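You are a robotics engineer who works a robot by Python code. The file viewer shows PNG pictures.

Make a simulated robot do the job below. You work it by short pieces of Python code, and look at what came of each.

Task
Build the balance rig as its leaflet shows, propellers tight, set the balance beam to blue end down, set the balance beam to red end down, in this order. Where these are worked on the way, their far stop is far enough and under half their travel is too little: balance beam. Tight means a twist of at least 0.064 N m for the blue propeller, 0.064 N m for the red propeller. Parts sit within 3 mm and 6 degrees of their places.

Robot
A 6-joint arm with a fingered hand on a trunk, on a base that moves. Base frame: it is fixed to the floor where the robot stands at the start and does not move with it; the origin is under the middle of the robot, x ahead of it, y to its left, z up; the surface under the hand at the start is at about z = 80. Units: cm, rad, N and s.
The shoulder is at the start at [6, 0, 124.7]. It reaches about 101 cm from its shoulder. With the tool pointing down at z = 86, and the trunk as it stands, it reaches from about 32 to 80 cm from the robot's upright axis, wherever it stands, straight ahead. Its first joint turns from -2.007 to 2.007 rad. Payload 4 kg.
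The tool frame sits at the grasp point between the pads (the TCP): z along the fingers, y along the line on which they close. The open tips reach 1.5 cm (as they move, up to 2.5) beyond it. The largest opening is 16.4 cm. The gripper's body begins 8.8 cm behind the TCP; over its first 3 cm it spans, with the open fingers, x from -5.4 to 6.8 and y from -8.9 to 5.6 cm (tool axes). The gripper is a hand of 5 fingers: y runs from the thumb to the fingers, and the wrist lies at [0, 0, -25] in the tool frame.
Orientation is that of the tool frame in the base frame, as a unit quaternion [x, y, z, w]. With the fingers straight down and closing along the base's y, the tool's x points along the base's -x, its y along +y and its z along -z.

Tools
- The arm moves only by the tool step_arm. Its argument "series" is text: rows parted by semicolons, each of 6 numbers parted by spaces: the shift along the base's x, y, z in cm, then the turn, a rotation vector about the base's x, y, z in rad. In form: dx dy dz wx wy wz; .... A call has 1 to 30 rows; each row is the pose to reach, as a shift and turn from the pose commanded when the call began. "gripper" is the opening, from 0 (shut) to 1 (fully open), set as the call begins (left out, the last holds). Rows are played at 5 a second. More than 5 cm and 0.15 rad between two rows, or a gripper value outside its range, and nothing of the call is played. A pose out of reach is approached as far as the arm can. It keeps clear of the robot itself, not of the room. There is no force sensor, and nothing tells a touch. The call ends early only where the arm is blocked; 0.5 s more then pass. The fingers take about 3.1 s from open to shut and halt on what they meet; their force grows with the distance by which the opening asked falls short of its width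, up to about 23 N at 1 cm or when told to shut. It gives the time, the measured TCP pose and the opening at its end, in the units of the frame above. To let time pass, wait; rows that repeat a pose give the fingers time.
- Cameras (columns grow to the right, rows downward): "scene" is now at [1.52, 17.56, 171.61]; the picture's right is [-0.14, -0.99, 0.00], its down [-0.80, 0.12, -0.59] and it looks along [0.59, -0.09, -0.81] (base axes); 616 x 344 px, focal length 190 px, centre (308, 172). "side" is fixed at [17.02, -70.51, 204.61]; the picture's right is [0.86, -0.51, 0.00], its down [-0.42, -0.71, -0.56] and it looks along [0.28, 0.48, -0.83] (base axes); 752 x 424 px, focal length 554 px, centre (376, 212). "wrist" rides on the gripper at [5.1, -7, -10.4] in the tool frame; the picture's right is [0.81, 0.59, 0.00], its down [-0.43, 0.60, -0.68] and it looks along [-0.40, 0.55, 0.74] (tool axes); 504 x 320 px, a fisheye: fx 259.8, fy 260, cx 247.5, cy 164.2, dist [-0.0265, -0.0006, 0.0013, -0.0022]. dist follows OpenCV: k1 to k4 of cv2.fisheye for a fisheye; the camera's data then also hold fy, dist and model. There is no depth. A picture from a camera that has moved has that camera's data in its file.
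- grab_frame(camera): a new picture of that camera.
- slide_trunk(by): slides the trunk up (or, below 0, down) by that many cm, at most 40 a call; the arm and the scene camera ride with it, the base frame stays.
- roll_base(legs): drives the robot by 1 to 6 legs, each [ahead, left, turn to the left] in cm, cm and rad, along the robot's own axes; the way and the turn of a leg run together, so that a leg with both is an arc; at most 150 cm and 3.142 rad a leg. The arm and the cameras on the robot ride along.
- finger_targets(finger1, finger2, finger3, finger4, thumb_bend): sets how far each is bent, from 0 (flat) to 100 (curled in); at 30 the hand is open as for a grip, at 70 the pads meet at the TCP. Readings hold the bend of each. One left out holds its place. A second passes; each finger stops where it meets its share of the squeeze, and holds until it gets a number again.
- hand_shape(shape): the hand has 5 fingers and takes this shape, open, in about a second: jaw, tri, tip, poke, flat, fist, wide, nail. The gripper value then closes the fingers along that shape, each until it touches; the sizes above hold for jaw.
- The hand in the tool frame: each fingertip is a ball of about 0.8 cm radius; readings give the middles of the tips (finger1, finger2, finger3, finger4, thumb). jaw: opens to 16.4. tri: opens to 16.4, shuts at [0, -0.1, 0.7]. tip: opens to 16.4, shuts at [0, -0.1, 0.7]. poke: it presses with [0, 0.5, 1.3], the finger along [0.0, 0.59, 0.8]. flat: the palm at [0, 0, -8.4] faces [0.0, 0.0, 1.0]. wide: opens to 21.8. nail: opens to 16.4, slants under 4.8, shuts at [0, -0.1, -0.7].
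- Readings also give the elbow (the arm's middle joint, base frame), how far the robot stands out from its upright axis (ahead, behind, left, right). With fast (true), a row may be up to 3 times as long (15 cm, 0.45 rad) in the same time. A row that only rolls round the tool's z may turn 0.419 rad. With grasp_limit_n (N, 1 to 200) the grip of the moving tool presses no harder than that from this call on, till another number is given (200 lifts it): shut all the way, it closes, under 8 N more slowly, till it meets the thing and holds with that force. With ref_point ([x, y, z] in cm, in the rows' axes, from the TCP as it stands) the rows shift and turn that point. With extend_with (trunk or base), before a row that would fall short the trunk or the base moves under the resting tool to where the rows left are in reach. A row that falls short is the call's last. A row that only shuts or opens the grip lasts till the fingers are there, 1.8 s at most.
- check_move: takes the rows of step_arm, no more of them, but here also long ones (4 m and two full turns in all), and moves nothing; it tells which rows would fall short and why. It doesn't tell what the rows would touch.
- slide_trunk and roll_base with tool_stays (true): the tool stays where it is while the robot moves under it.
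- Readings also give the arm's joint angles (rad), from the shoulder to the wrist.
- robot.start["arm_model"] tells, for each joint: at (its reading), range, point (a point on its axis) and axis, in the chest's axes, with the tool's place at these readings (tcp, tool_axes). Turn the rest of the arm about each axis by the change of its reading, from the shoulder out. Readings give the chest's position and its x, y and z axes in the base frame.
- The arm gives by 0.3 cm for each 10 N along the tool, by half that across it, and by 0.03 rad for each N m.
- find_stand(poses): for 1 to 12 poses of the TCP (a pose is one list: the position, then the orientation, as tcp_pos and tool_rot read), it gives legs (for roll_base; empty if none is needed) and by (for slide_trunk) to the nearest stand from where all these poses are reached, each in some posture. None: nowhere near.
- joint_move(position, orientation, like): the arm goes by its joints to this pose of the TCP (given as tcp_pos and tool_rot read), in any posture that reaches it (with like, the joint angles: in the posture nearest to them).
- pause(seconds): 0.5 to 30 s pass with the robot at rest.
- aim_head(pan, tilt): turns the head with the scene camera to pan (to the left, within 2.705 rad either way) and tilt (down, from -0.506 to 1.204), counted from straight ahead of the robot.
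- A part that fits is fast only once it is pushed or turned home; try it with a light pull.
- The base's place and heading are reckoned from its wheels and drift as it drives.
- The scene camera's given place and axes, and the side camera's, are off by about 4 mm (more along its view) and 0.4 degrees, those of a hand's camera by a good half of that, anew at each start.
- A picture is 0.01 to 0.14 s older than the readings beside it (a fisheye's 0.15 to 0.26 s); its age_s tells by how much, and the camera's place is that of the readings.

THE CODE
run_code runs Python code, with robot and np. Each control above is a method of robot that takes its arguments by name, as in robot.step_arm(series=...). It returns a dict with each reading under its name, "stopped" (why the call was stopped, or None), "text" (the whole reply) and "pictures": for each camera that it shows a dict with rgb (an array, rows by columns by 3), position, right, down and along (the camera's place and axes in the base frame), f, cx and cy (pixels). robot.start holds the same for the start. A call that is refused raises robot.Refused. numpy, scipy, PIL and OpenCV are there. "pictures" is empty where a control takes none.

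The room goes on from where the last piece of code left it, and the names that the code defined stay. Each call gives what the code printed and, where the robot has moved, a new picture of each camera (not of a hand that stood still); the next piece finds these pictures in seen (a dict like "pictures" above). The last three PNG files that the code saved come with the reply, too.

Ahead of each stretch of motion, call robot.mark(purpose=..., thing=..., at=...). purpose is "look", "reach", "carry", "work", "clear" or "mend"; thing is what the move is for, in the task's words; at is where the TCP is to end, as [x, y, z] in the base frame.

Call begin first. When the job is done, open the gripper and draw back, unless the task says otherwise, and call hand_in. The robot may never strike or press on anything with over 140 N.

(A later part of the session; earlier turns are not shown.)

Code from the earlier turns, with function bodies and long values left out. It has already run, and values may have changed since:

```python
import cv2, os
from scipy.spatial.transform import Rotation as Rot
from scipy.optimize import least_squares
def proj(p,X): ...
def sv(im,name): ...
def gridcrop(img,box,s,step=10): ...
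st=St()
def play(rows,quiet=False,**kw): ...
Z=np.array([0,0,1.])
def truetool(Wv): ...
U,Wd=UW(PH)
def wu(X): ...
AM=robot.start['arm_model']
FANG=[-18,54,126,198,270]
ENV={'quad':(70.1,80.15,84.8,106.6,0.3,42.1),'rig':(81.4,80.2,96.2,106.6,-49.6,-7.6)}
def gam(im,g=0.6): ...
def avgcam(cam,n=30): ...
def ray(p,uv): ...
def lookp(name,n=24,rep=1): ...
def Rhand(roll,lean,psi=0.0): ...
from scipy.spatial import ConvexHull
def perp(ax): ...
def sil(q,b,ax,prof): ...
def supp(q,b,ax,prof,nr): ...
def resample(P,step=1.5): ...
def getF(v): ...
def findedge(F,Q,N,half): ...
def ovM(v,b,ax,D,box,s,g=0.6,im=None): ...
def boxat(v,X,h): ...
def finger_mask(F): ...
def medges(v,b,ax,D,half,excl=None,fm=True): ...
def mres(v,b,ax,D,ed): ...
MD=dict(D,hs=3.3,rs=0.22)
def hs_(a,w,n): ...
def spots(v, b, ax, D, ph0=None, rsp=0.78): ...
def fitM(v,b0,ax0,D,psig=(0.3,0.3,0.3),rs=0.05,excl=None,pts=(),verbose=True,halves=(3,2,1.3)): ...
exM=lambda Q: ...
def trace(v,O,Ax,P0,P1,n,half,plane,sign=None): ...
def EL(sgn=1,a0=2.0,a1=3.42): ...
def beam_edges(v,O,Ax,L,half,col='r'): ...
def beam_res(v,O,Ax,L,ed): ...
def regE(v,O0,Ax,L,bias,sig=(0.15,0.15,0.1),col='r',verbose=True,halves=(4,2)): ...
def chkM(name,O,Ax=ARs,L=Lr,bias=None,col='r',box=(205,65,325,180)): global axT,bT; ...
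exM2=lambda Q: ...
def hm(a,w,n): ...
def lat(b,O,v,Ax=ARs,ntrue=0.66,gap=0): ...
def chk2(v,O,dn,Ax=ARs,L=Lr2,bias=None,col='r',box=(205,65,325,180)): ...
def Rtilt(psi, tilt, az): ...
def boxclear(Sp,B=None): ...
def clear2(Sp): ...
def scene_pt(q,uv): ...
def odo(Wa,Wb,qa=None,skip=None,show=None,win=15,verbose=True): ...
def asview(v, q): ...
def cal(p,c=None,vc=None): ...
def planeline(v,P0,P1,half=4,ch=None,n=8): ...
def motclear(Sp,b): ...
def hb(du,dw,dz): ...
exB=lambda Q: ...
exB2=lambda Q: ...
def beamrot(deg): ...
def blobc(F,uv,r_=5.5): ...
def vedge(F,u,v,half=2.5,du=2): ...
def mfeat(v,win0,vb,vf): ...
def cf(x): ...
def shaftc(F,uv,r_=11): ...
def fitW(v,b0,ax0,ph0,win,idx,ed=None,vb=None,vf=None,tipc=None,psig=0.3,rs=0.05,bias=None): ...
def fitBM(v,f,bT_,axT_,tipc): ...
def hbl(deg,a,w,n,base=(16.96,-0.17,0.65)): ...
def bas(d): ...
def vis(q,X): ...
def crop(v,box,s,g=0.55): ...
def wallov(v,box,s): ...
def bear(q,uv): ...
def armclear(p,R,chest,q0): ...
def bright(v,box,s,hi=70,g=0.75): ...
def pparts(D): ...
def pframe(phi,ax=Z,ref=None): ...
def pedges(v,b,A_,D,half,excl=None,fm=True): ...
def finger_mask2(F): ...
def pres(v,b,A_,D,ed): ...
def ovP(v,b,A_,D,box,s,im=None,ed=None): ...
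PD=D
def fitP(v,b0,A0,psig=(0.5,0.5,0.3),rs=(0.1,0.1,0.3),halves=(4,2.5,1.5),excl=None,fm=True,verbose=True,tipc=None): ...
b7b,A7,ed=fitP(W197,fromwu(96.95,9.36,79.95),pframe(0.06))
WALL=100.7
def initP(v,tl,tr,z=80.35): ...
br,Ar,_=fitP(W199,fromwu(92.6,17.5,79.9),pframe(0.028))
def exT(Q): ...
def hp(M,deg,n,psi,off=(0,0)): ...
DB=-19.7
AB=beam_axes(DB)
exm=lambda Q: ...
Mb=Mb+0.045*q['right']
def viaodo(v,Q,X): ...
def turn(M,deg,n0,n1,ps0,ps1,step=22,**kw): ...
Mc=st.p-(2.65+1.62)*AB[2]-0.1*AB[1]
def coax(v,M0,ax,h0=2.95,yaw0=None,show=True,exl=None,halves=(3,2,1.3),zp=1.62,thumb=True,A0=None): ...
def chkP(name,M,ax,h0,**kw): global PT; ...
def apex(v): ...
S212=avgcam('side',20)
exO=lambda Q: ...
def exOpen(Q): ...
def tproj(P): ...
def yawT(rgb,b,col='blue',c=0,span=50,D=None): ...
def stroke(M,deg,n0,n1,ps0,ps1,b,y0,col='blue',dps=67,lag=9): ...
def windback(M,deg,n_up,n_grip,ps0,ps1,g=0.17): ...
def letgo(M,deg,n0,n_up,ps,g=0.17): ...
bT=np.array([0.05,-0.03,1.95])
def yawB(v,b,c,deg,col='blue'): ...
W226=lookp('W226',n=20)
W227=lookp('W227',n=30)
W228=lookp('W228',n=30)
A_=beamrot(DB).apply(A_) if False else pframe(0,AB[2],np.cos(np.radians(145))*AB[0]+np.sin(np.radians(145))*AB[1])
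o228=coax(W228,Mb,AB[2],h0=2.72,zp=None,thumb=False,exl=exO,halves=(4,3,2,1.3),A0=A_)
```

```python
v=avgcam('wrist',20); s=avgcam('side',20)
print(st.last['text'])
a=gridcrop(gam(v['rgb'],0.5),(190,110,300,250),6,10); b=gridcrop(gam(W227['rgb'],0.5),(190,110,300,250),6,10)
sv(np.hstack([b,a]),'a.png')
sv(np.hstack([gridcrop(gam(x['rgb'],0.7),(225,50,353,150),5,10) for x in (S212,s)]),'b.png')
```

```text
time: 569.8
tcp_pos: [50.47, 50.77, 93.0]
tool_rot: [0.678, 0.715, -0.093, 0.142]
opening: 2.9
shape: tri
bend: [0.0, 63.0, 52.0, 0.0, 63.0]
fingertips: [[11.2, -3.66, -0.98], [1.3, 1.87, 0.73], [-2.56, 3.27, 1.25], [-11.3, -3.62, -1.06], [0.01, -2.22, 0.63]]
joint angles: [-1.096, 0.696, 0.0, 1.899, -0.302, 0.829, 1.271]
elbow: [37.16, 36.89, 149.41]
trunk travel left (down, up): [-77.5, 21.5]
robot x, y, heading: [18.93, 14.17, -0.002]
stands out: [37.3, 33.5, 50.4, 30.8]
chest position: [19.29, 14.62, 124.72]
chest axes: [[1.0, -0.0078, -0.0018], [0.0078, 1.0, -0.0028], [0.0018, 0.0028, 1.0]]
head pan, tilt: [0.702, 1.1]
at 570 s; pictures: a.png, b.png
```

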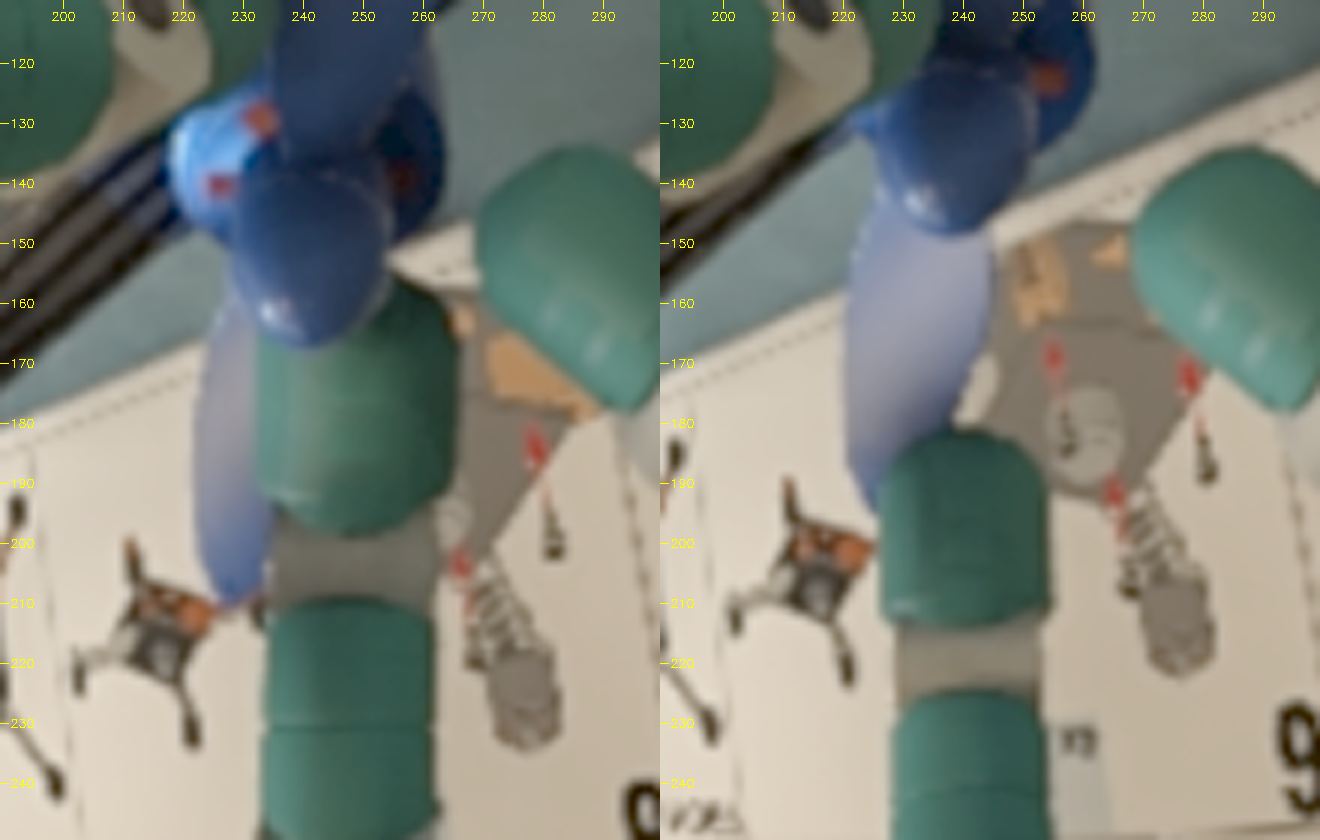

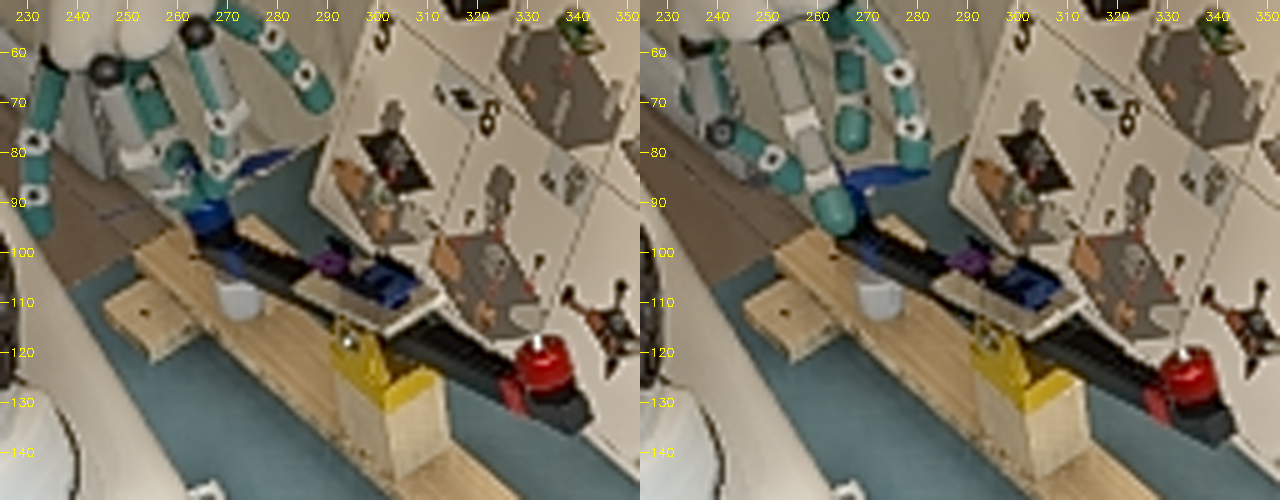

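```python
r=robot.pause(seconds=0.7); st.last=r; print(r['text']); print(((np.array(r['tcp_pos'])-st.p)@AB.T).round(2))
v=avgcam('wrist',20); sv(gridcrop(gam(v['rgb'],0.5),(170,90,330,250),6,10),'a.png')
```

```text
time: 570.5
tcp_pos: [49.95, 50.56, 93.08]
tool_rot: [0.68, 0.713, -0.096, 0.142]
opening: 2.66
shape: tri
bend: [0.0, 63.0, 73.0, 0.0, 63.0]
fingertips: [[11.2, -3.66, -0.98], [1.3, 1.87, 0.73], [-0.96, 0.11, -0.19], [-11.3, -3.62, -1.06], [0.01, -2.22, 0.63]]
joint angles: [-1.098, 0.696, 0.0, 1.902, -0.295, 0.831, 1.276]
elbow: [36.96, 36.9, 149.15]
trunk travel left (down, up): [-77.5, 21.5]
robot x, y, heading: [18.9, 14.19, -0.002]
stands out: [36.0, 33.5, 50.4, 30.8]
chest position: [19.23, 14.65, 124.65]
chest axes: [[1.0, -0.007, -0.0008], [0.007, 1.0, -0.0028], [0.0008, 0.0028, 1.0]]
head pan, tilt: [0.702, 1.1]
[ 0.07 -0.52  0.27]
at 571 s; pictures: scene, wrist, side, a.png
```

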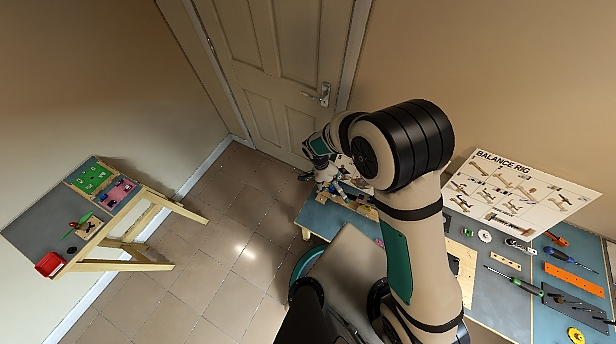

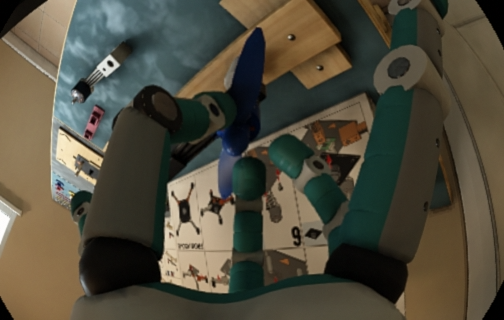

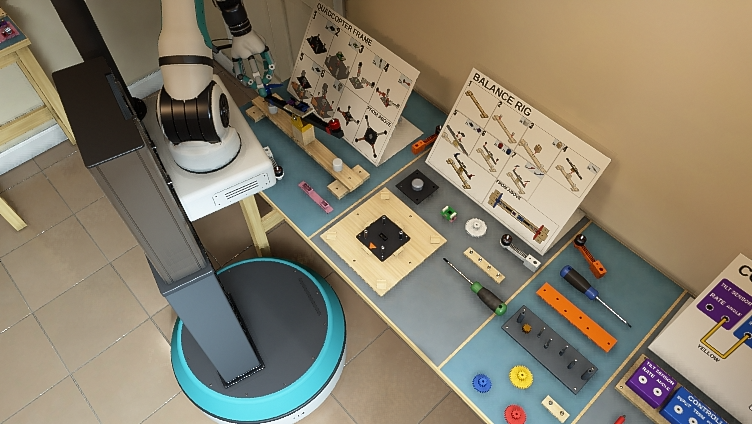

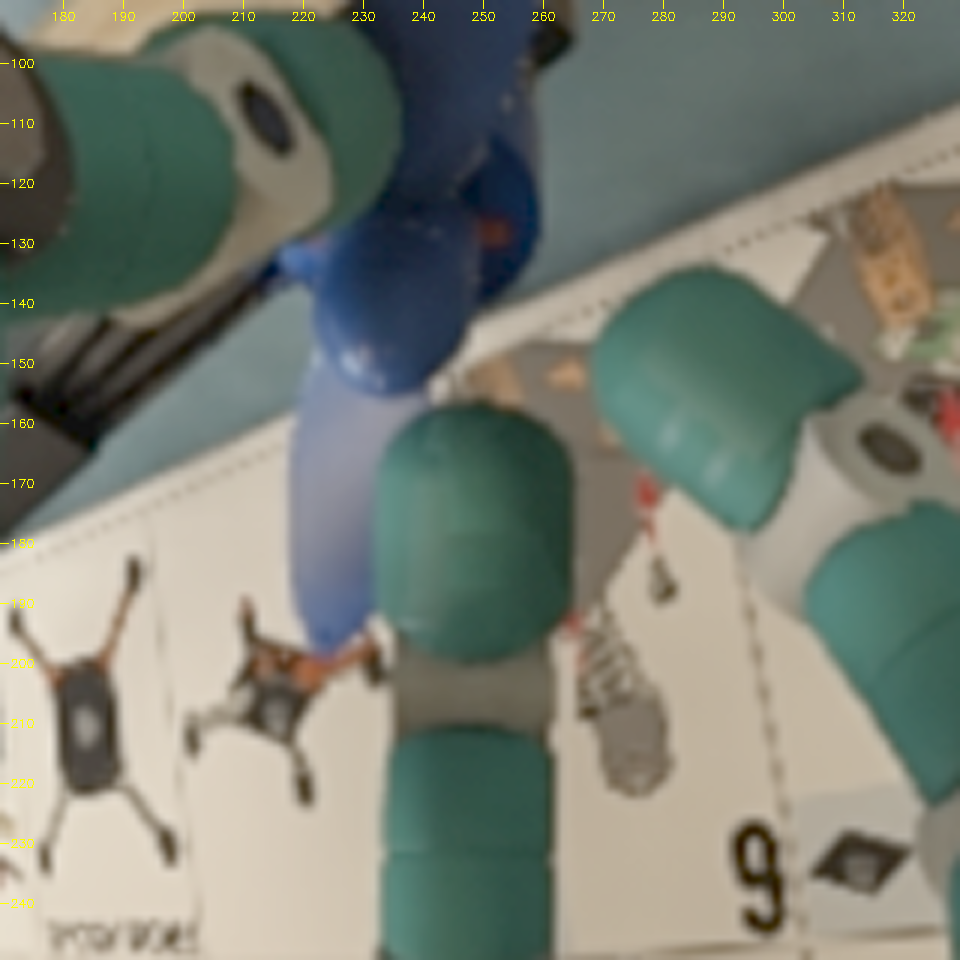

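```python
robot.mark(purpose='clear',thing='blue propeller',at=list(np.round(Mc+(7.4+1.62)*AB[2],1)))
r=play(turn(Mc,DB,3.9,5.9,-10,-10)+turn(Mc,DB,3.9,7.4,-10,-10),gripper=0.3)
W229=lookp('W229',n=30); print((W229['err']@AB.T).round(2),W229['tips'].round(2).tolist())
S229=avgcam('side',20)
sv(gridcrop(gam(W229['rgb'],0.5),(170,20,330,160),7,10),'a.png')
sv(np.hstack([gridcrop(gam(x['rgb'],0.7),(235,60,375,205),4,10) for x in (S212,S229)]),'b.png')
```

```text
t 571.6 tcp [49.66, 51.81, 96.24] rot [0.68, 0.713, -0.096, 0.142] open 4.79 stopped None
  err [-0.587  0.144  0.099] rot err(mrad) [-1.162  2.267 10.476] joints [-1.114, 0.637, 0.0, 1.885, -0.271, 0.904, 1.26]
  bend [0.0, 58.0, 58.0, 0.0, 58.0] tips [[11.2, -3.66, -0.98], [1.9, 2.62, 0.7], [-1.82, 2.58, 0.57], [-11.3, -3.62, -1.06], [-0.04, -3.31, 0.68]]
camtool err [-0.594  0.004  0.294] [ 1.375  2.544 10.086]
t 572.1 err [-0.58  0.12  0.09] in beam [ 0.19 -0.54  0.17] bend [0.0, 58.0, 58.0, 0.0, 58.0] open 4.79
[ 0.2  -0.54  0.17] [[11.2, -3.66, -0.98], [1.9, 2.62, 0.7], [-1.82, 2.58, 0.57], [-11.3, -3.62, -1.06], [-0.04, -3.31, 0.68]]
at 572 s; pictures: scene, wrist, side, a.png, b.png
```

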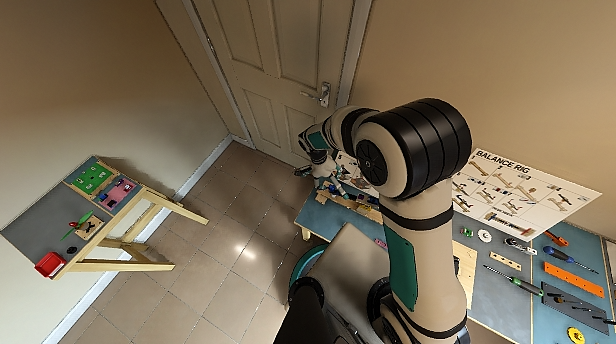

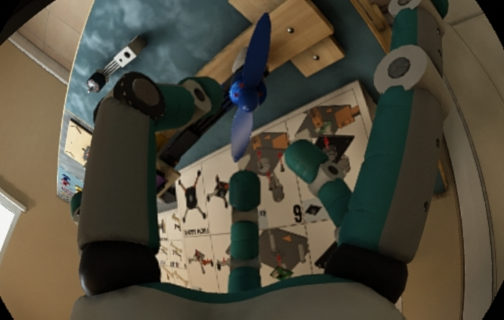

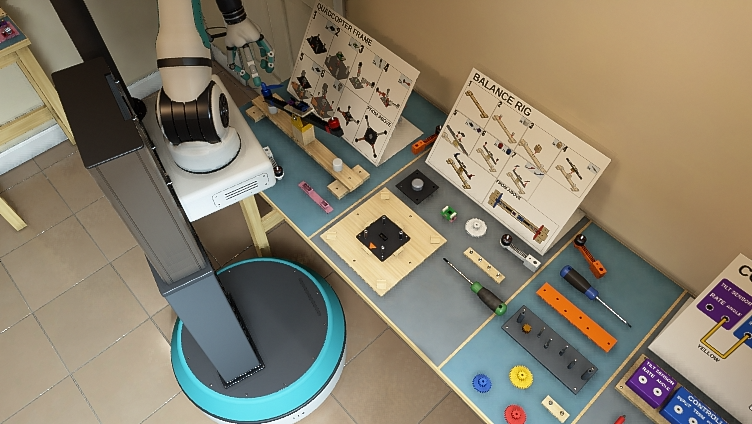

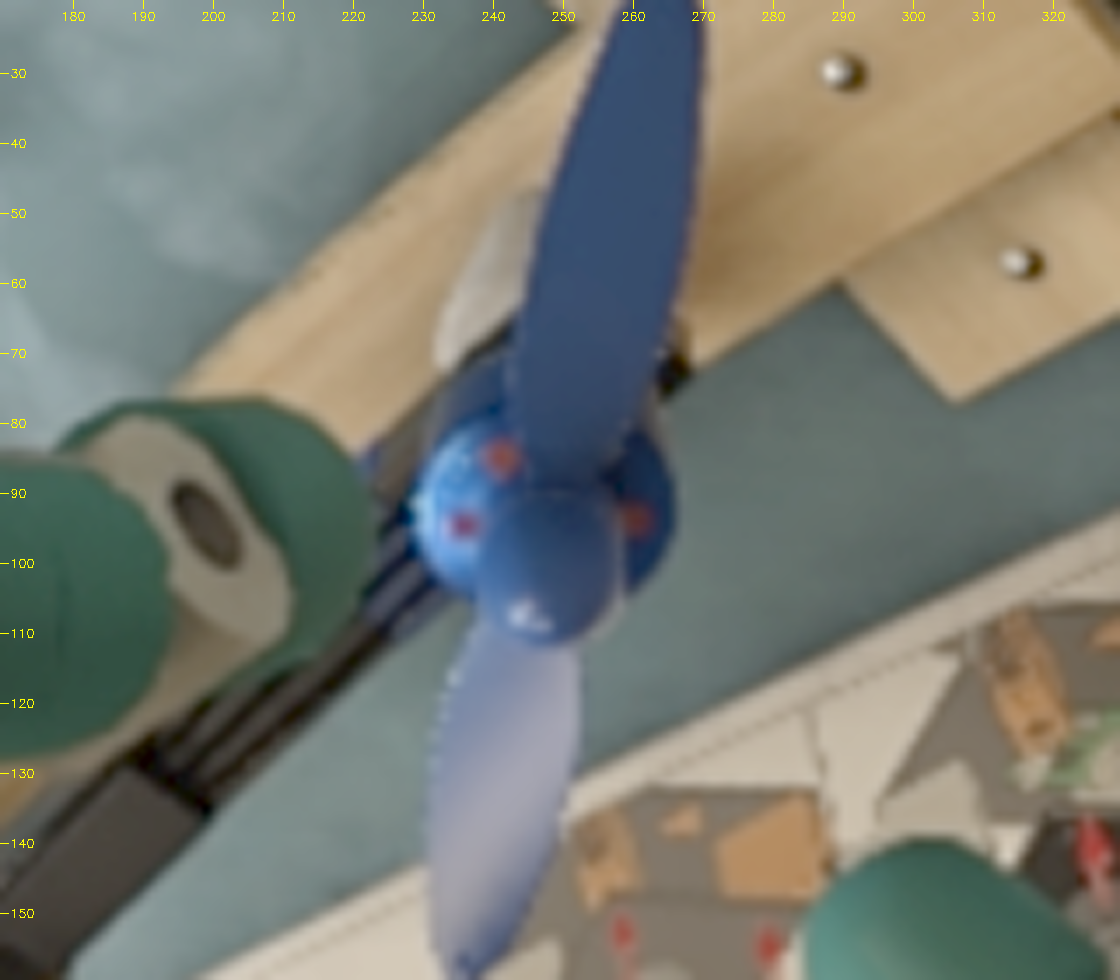

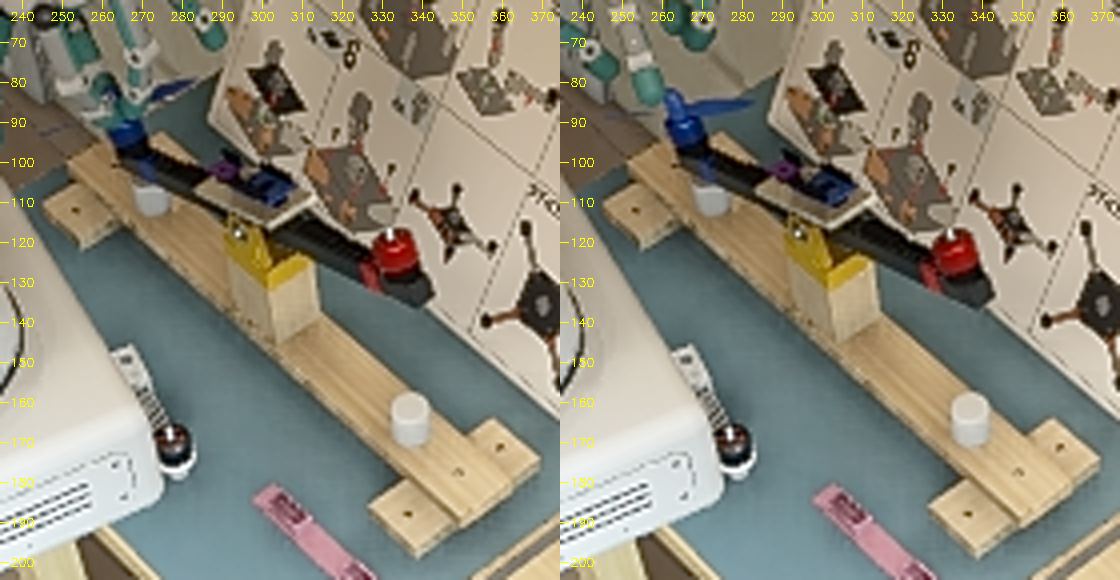

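```python
A_=pframe(0,AB[2],np.cos(np.radians(145))*AB[0]+np.sin(np.radians(145))*AB[1])
def coax2(v,M0,ax,h0,A0,exl=None,halves=(4,3,2,1.3),box=(170,20,330,160),fm=False):
    t_,R_=truetool(v); q=cal(v); e1,e2=perp(ax); B0=np.array([e1,e2,ax]); x=np.zeros(7); exl=exl or (lambda Q:np.zeros(len(Q),bool))
    def un(x):
        M=M0+x[:3]@B0; A_=Rot.from_rotvec(x[4]*ax+x[5]*e1+x[6]*e2).apply(A0); return M,M+(h0+x[3])*ax,A_
    for half in halves:
        M,b,A_=un(x); edp=pedges(v,b,A_,PD,half,exl,fm)
        H=[proj(q,b+p@A_) for p in pparts(PD)]; H=[p[ConvexHull(p).vertices].astype(np.float32) for p in H]
        exm_=lambda Q:exl(Q)|np.array([max(cv2.pointPolygonTest(h,(float(a),float(b_)),True) for h in H)>-2 for a,b_ in Q])
        edm=medges(v,M,ax,MD,half,exm_,fm=fm)
        def f(x):
            M,b,A_=un(x); return np.r_[pres(v,b,A_,PD,edp)/0.45,mres(v,M,ax,MD,edm)/0.3,x[:3]/0.3,x[3]/0.5,x[5:]/0.01]
        s_=least_squares(f,x,loss='soft_l1'); x=s_.x
    M,b,A_=un(x); sd=np.sqrt(np.diag(np.linalg.inv(s_.jac.T@s_.jac)))
    Ax=np.array([np.cross(ax,Wd)/np.linalg.norm(np.cross(ax,Wd)),Wd,ax]); Ax[0]*=np.sign(Ax[0]@U)
    print('h %.3f +-%.3f yaw on beam %.1f'%(h0+x[3],sd[3],np.degrees(np.arctan2(A_[0]@Ax[1],A_[0]@Ax[0]))%180),'M shift',((M-M0)@Ax.T).round(2),'tilt',np.degrees(x[5:]).round(1),len(edm['E']),len(edm['E2']))
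    im=gridcrop(gam(v['rgb'],0.5),box,7,10); ovM(v,M,ax,MD,box,7,im=im); ovP(v,b,A_,PD,box,7,im=im); sv(im,'a.png'); return M,b,A_,h0+x[3]
o229=coax2(W229,Mb-0.15*AB[2],AB[2],2.72,A_,exl=exOpen)
```

```text
h 2.685 +-0.038 yaw on beam 145.7 M shift [0.13 0.11 0.14] tilt [0.4 0. ] 45 3
at 572 s; pictures: a.png
```

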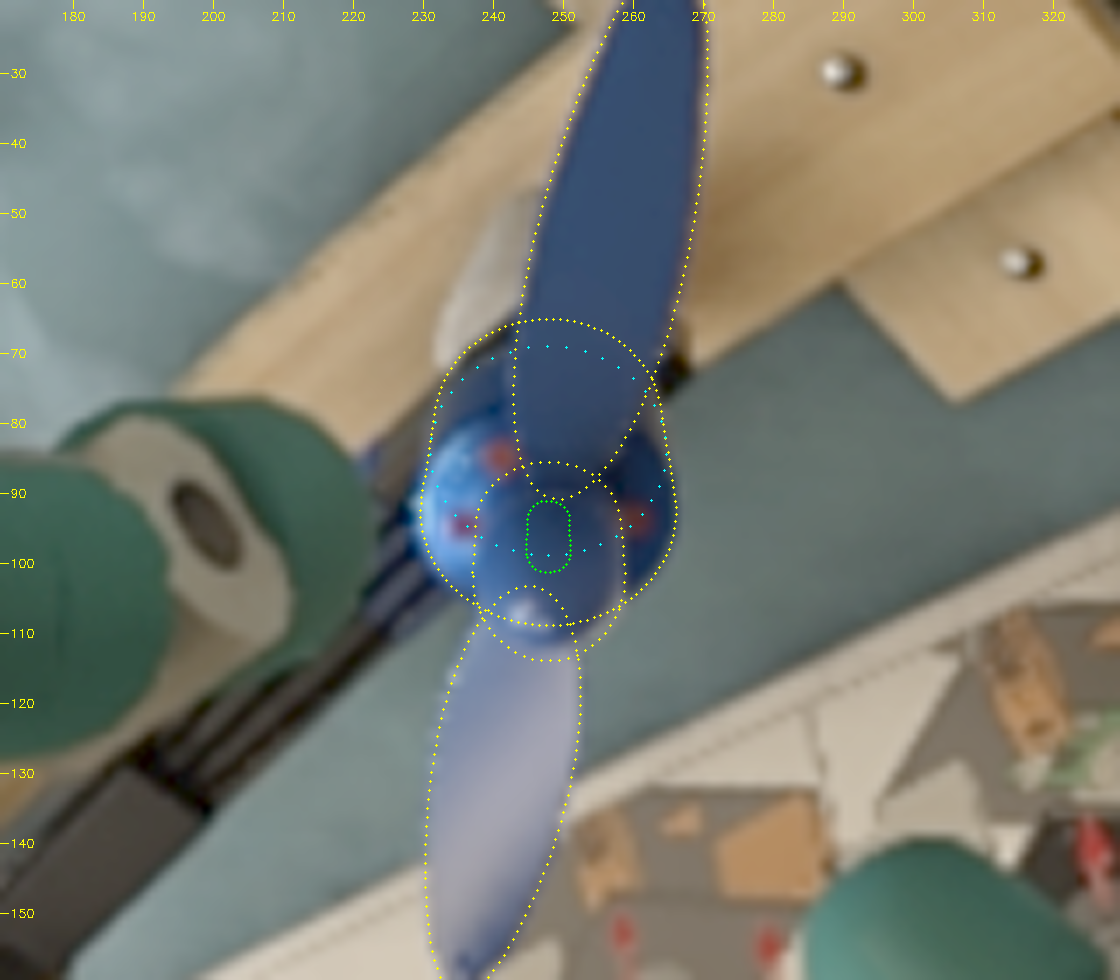

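```python
robot.mark(purpose='work',thing='blue propeller',at=list(np.round(Mc+(2.28+1.62)*AB[2],1)))
Rq=lambda ps:Rhand(DB,0,np.radians(ps)); Pq=lambda n:Mc+(n+1.62)*AB[2]
rows=[(Pq(n),Rq(ps)) for n,ps in zip([7.2,6.8,6.3,5.7,5.1,4.5,3.9,3.3,2.7,2.3],[-3,5,13,21,29,37,45,51,53,53])]
r=play(rows,gripper=0.17,quiet=True)
r=play([rows[-1]],gripper=0.0,grasp_limit_n=200)
W230=lookp('W230',n=20); print((W230['err']@AB.T).round(2),W230['tips'][[1,2,4]].round(2).tolist())
bT=np.array([0,0,1.7]); yawB(W230,bT,18,DB)
sv(gridcrop(gam(W230['rgb'],0.45),(170,50,330,170),7,10),'b.png')
```

```text
t 575.7 tcp [50.17, 50.31, 91.65] rot [0.21, 0.963, -0.152, 0.071] open 0.95 stopped None
  err [-0.437  0.325  0.31 ] rot err(mrad) [ 6.91  -0.504  5.697] joints [-1.091, 0.719, 0.0, 1.906, -0.304, 0.798, 0.19]
  bend [0.0, 66.0, 67.0, 0.0, 67.0] tips [[11.09, -3.64, -0.94], [0.65, 1.17, 0.88], [-0.93, 1.2, 0.7], [-11.3, -3.62, -1.06], [0.01, -1.47, 0.69]]
camtool err [-0.445  0.316  0.472] [ 9.292 -0.58   2.449]
t 576.2 err [-0.47  0.32  0.26] in beam [ 0.3  -0.39  0.39] bend [11.0, 67.0, 68.0, 11.0, 67.0] open 0.87
[ 0.3  -0.39  0.39] [[0.62, 1.06, 0.87], [-0.69, 1.02, 0.53], [0.03, -1.16, 0.62]]
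prop [60.32 37.63 89.35] in tool [-0.26  0.25  2.09] axis [-0.012  0.004 -1.   ] yaw in tool 17.3 sd [0.02 0.08 0.1 ] [0.4 1.3 1. ] rms 0.37 [35, 88, 10]
yaw on beam 144.2
at 576 s; pictures: scene, wrist, side, b.png
```

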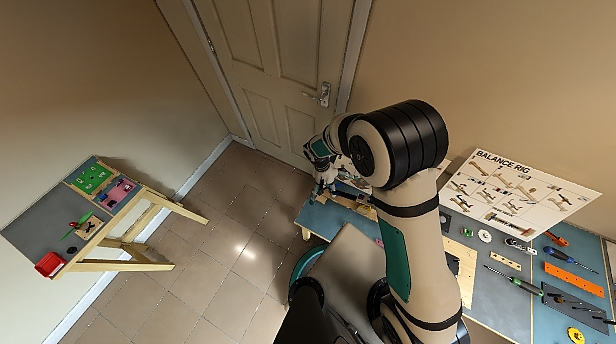

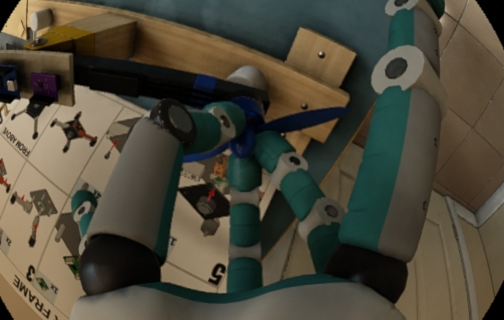

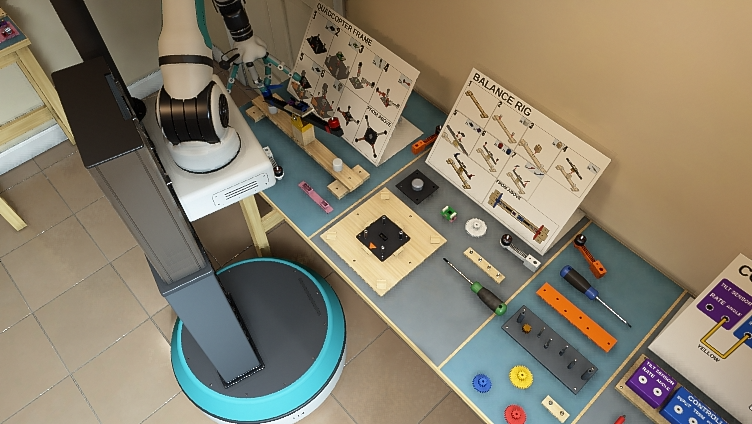

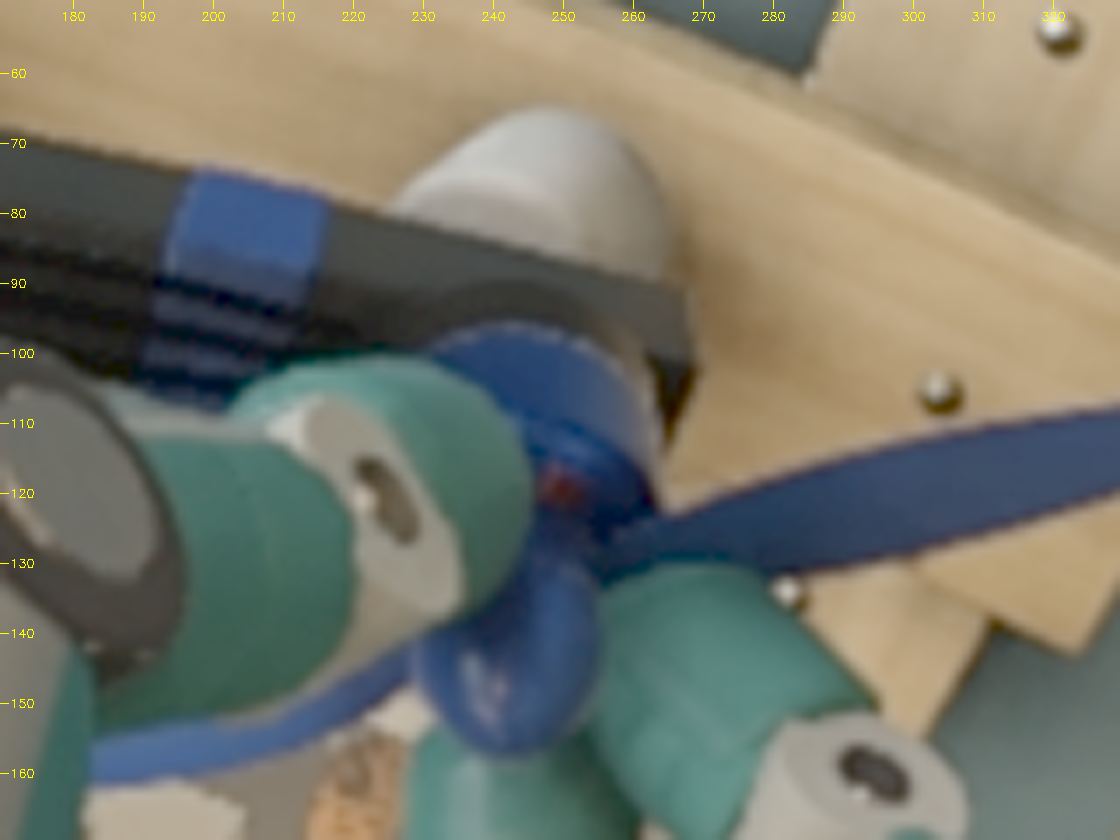

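```python
r=play(turn(Mc,DB,2.3,2.27,53,19,step=9))
W231=lookp('W231',n=30); print((W231['err']@AB.T).round(2),W231['tips'][[1,2,4]].round(2).tolist())
bT=np.array([-0.05,0.1,1.85]); yawB(W231,bT,-5,DB)
sv(gridcrop(gam(W231['rgb'],0.45),(170,50,330,170),7,10),'b.png')
```

```text
t 577.5 tcp [50.21, 50.28, 91.61] rot [0.48, 0.861, -0.125, 0.111] open 0.91 stopped None
  err [-0.4    0.305  0.299] rot err(mrad) [ 7.359  3.124 10.776] joints [-1.089, 0.719, 0.0, 1.908, -0.302, 0.794, 0.77]
  bend [19.0, 67.0, 69.0, 27.0, 67.0] tips [[9.67, -3.26, 0.26], [1.1, 0.67, 0.9], [-0.22, 1.19, 0.46], [-9.02, -2.92, 0.54], [0.03, -1.16, 0.62]]
camtool err [-0.382  0.212  0.469] [ 9.543  4.871 13.284]
t 578.0 err [-0.42  0.32  0.3 ] in beam [ 0.27 -0.34  0.42] bend [18.0, 67.0, 69.0, 27.0, 67.0] open 0.91
[ 0.28 -0.34  0.42] [[1.1, 0.67, 0.9], [-0.22, 1.19, 0.46], [0.03, -1.16, 0.62]]
prop [60.11 37.66 89.69] in tool [-0.09  0.13  1.73] axis [ 0.04   0.007 -0.999] yaw in tool -13.8 sd [0.01 0.01 0.02] [0.4 0.2 0.1] rms 0.21 [29, 88, 50]
yaw on beam 146.4
at 578 s; pictures: scene, wrist, side, b.png
```

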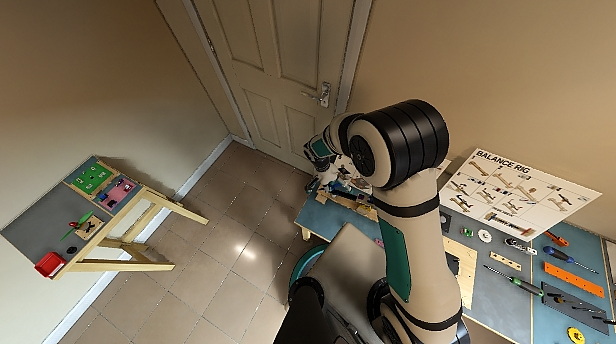

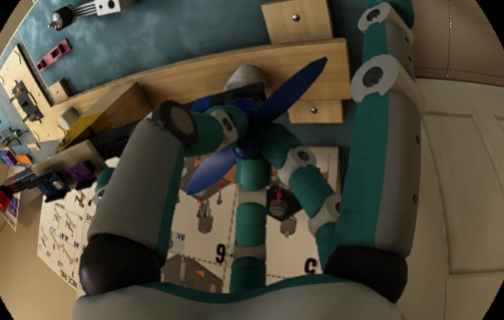

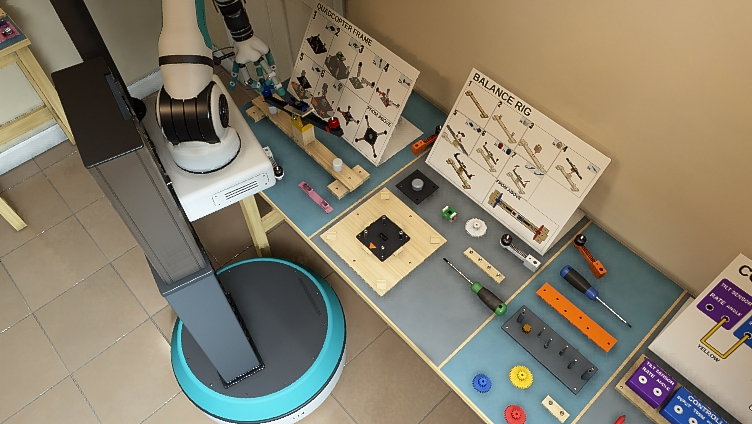

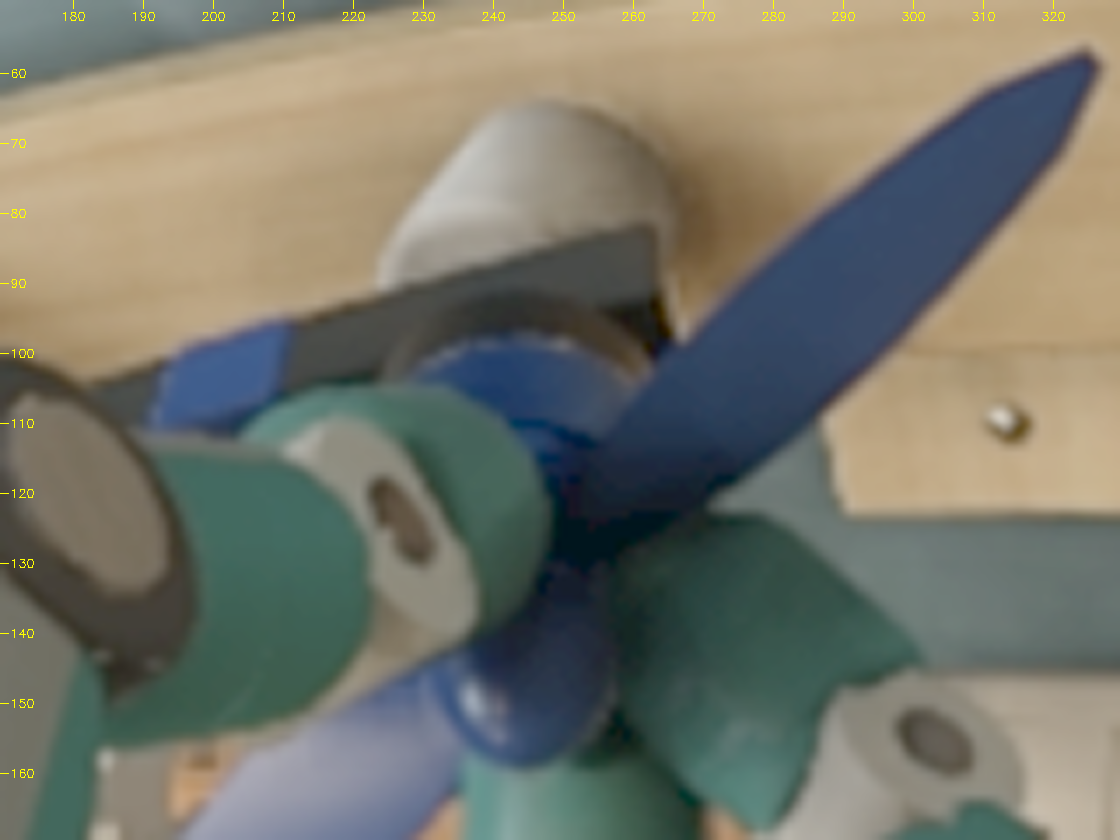

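```python
robot.mark(purpose='clear',thing='blue propeller',at=list(np.round(st.p,1)))
r=play([(st.p,st.R)],gripper=0.17)
W232=lookp('W232',n=30); print((W232['err']@AB.T).round(2),W232['tips'][[1,2,4]].round(2).tolist())
def springback(va,vb,show=True):
    q=cal(va); t_,R_=truetool(va)
    Ga,Gb=[cv2.GaussianBlur(np.log(x['F'].mean(2)+8).astype(np.float32),(0,0),0.8) for x in(va,vb)]
    Ga,Gb=[G-cv2.GaussianBlur(G,(0,0),6) for G in(Ga,Gb)]
    A8,B8=[np.clip(128+200*G,0,255).astype(np.uint8) for G in(Ga,Gb)]
    m=np.full(A8.shape,255,np.uint8); m[262:,50:440]=0
    for poly in ([(70,320),(70,190),(120,85),(200,80),(225,70),(335,45),(340,0),(460,0),(450,130),(430,320)],): cv2.fillPoly(m,[np.array(poly,np.int32)],0)
    m2=np.zeros_like(m); m2[175:270,192:225]=255; m|=m2*0
    yy,xx=np.mgrid[:320,:504]; m[np.hypot(xx-247.5,yy-164)>250]=0
    P=cv2.goodFeaturesToTrack(A8,400,0.02,5,mask=m); Q,ok,er=cv2.calcOpticalFlowPyrLK(A8,B8,P,None,winSize=(13,13),maxLevel=1,criteria=(3,50,1e-3))
    P=P[ok[:,0]==1,0]; Q=Q[ok[:,0]==1,0]; D=np.array([ray(q,p) for p in P]); E=np.array([ray(q,p) for p in Q]); c=q['position']
    inv=np.zeros(len(P))
    for i,d in enumerate(D):
        if d[2]<-0.02:
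            k=(81-c[2])/d[2]; w_,u_,_=wu(c+k*d); inv[i]=1/k if (44<w_<101 and -120<u_<50) else -d[2]/c[2]
        else: inv[i]=1/150
    def f(x):
        R=Rot.from_rotvec(x[:3]); dd=D-(inv*(1+x[6:]))[:,None]*x[3:6]; dd=R.inv().apply(dd); dd/=np.linalg.norm(dd,axis=1)[:,None]
        return np.r_[((dd-E)*260/0.1).ravel(),x[6:]/0.25]
    s_=least_squares(f,np.zeros(6+len(P)),loss='soft_l1',x_scale=np.r_[[1e-3]*3,[.1]*3,[.2]*len(P)]); sd=np.sqrt(np.diag(np.linalg.inv(s_.jac.T@s_.jac)))
    rt=R_.inv().apply(s_.x[:3]); print(len(P),'pts; turn in tool (mrad)',(1e3*rt).round(2),'sd',(1e3*sd[:3]).round(2),'cam shift',s_.x[3:6].round(3),'TCP shift',(s_.x[3:6]+np.cross(s_.x[:3],t_-c)).round(3),'rms px %.2f'%(0.1*np.sqrt(np.mean(s_.fun[:3*len(P)]**2))))
    if show:
        im=cv2.resize(gam(va['rgb']),None,fx=2,fy=2)
        for a,b in zip(P,Q): cv2.line(im,tuple((2*a).astype(int)),tuple((2*a+20*(b-a)).astype(int)),(255,255,0),1); cv2.circle(im,tuple((2*a).astype(int)),2,(255,0,0),-1)
        sv(im,'a.png')
    return rt
rt=springback(W231,W232)
```

```text
t 579.7 tcp [50.08, 49.97, 91.51] rot [0.482, 0.859, -0.13, 0.113] open 2.93 stopped None
  err [-0.53  -0.005  0.199] rot err(mrad) [-3.218  3.571  4.782] joints [-1.091, 0.726, 0.0, 1.904, -0.304, 0.803, 0.778]
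  bend [0.0, 63.0, 62.0, 0.0, 63.0] tips [[11.05, -3.55, -0.99], [1.22, 1.87, 0.71], [-1.49, 1.95, 0.73], [-11.23, -3.67, -0.99], [0.03, -2.17, 0.61]]
camtool err [-0.454  0.055  0.335] [-0.984  5.486  6.45 ]
t 580.2 err [-0.52 -0.02  0.2 ] in beam [ 0.02 -0.51  0.22] bend [0.0, 63.0, 62.0, 0.0, 63.0] open 2.87
[ 0.02 -0.51  0.22] [[1.22, 1.87, 0.71], [-1.49, 1.95, 0.73], [0.03, -2.17, 0.61]]
152 pts; turn in tool (mrad) [10.42 -8.02  6.6 ] sd [0.22 0.28 0.08] cam shift [ 0.048 -0.116 -0.405] TCP shift [-0.006 -0.303 -0.377] rms px 0.33
at 580 s; pictures: scene, wrist, side, a.png
```

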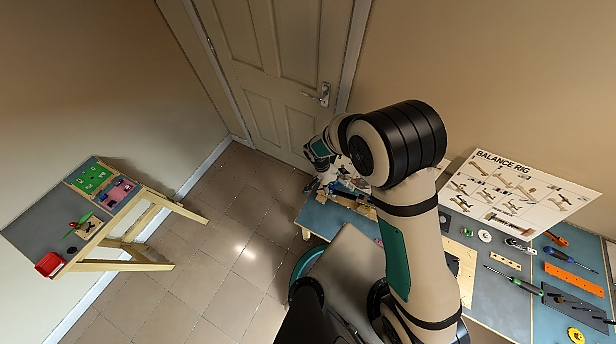

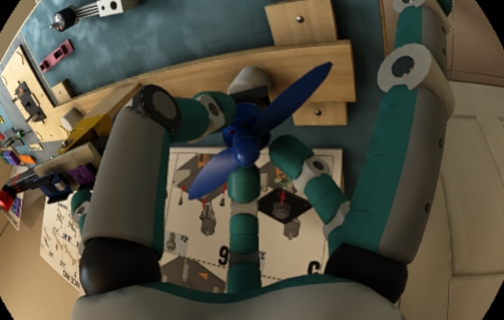

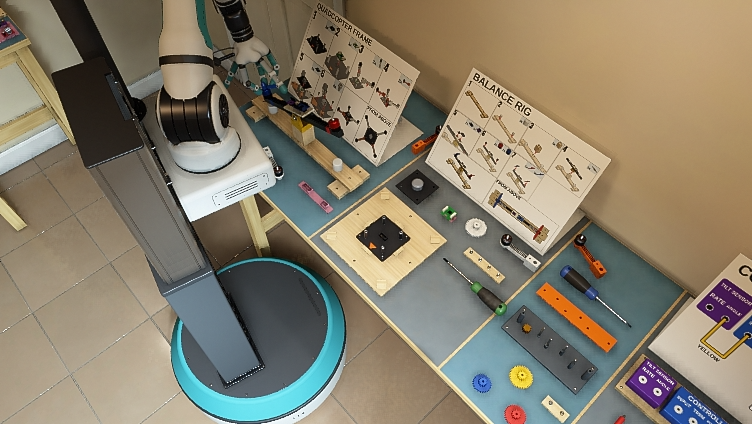

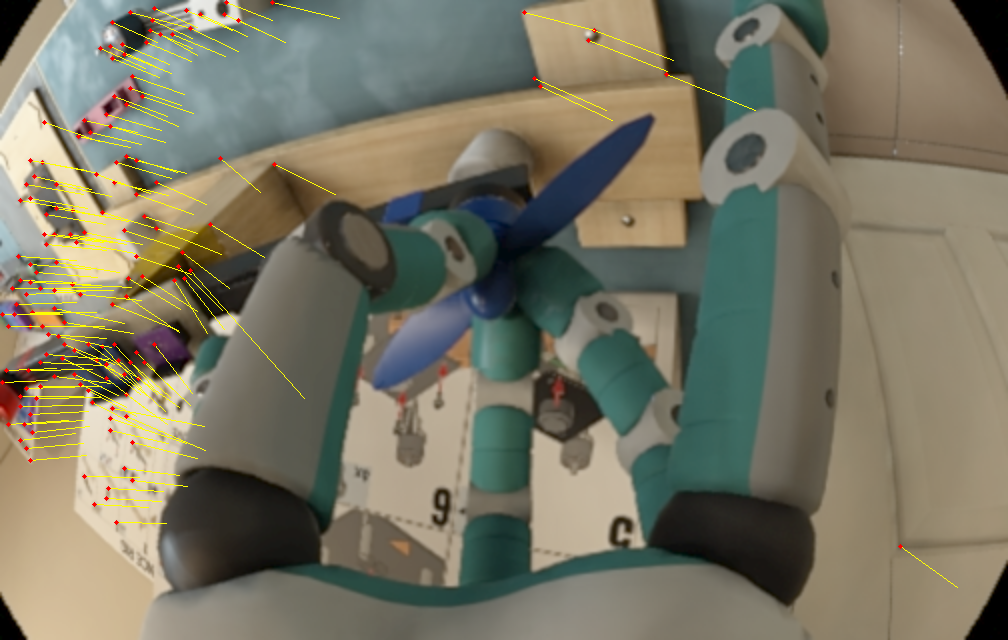

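```python
print(ENV,WALL,FANG)
for k in ['W195','W196','W197','W198','W199','W200']:
    v=globals()[k]; t_,R_=truetool(v); print(k,wu(t_).round(2),'x',(R_.apply([1,0,0])@np.array([Wd,U,Z]).T).round(2),'z',(R_.apply([0,0,1])@np.array([Wd,U,Z]).T).round(2),v.get('tips',np.zeros((5,3)))[[1,2,4]].round(1).tolist())
print(wu(br),Ar@np.array([Wd,U,Z]).T,wu(b7b))
print(AM['range'])
ims=[gam(globals()[k]['rgb'],0.5) for k in ['W197','W198','W199','W200']]
sv(cv2.resize(np.vstack([np.hstack(ims[:2]),np.hstack(ims[2:])]),None,fx=1.3,fy=1.3,interpolation=cv2.INTER_CUBIC),'a.png')
```

```text
{'quad': (70.1, 80.15, 85.0, 106.6, 0.0, 42.1), 'rig': (81.4, 80.2, 96.2, 106.6, -49.6, -7.6)} 100.7 [-18, 54, 126, 198, 270]
W195 [60.11 39.83 94.86] x [-0.63  0.76 -0.17] z [ 0.11 -0.13 -0.99] [[1.8, 2.4, 0.7], [-1.7, 2.4, 0.6], [-0.0, -2.9, 0.7]]
W196 [ 92.24   9.58 111.38] x [0.25 0.97 0.  ] z [-0.  0. -1.] [[1.1, 1.5, 0.5], [-1.1, 1.7, 0.8], [0.0, -2.0, 0.7]]
W197 [93.4  9.5 86.2] x [0.06 1.   0.  ] z [ 0.  0. -1.] [[3.6, 4.9, 0.6], [-3.5, 4.9, 0.7], [0.0, -2.0, 0.7]]
W198 [93.5   9.55 81.65] x [0.06 1.   0.  ] z [ 0.  0. -1.] [[4.3, 5.4, 0.6], [-3.7, 5.1, 0.6], [0.0, -2.0, 0.7]]
W199 [94.35  9.55 81.52] x [ 0.13  0.99 -0.  ] z [-0. -0. -1.] [[1.4, 2.0, 0.6], [-1.5, 2.0, 0.6], [-0.1, -2.4, 0.7]]
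W200 [94.62  9.76 81.42] x [ 0.17  0.99 -0.  ] z [ 0. -0. -1.] [[0.7, 1.0, 0.5], [-0.7, 0.9, 0.8], [0.0, -1.4, 0.6]]
[92.517 17.477 80.024] [[ 0.021  1.     0.021]
 [ 1.    -0.021  0.019]
 [-0.019 -0.021  1.   ]] [97.015  9.314 79.827]
[[-1.95477, 1.95477], [-0.31416, 2.70526], [0.0, 0.0], [0.03491, 2.56563], [-2.86234, 2.86234], [-1.41372, 1.41372], [-3.00197, 3.00197]]
at 580 s; pictures: a.png
```

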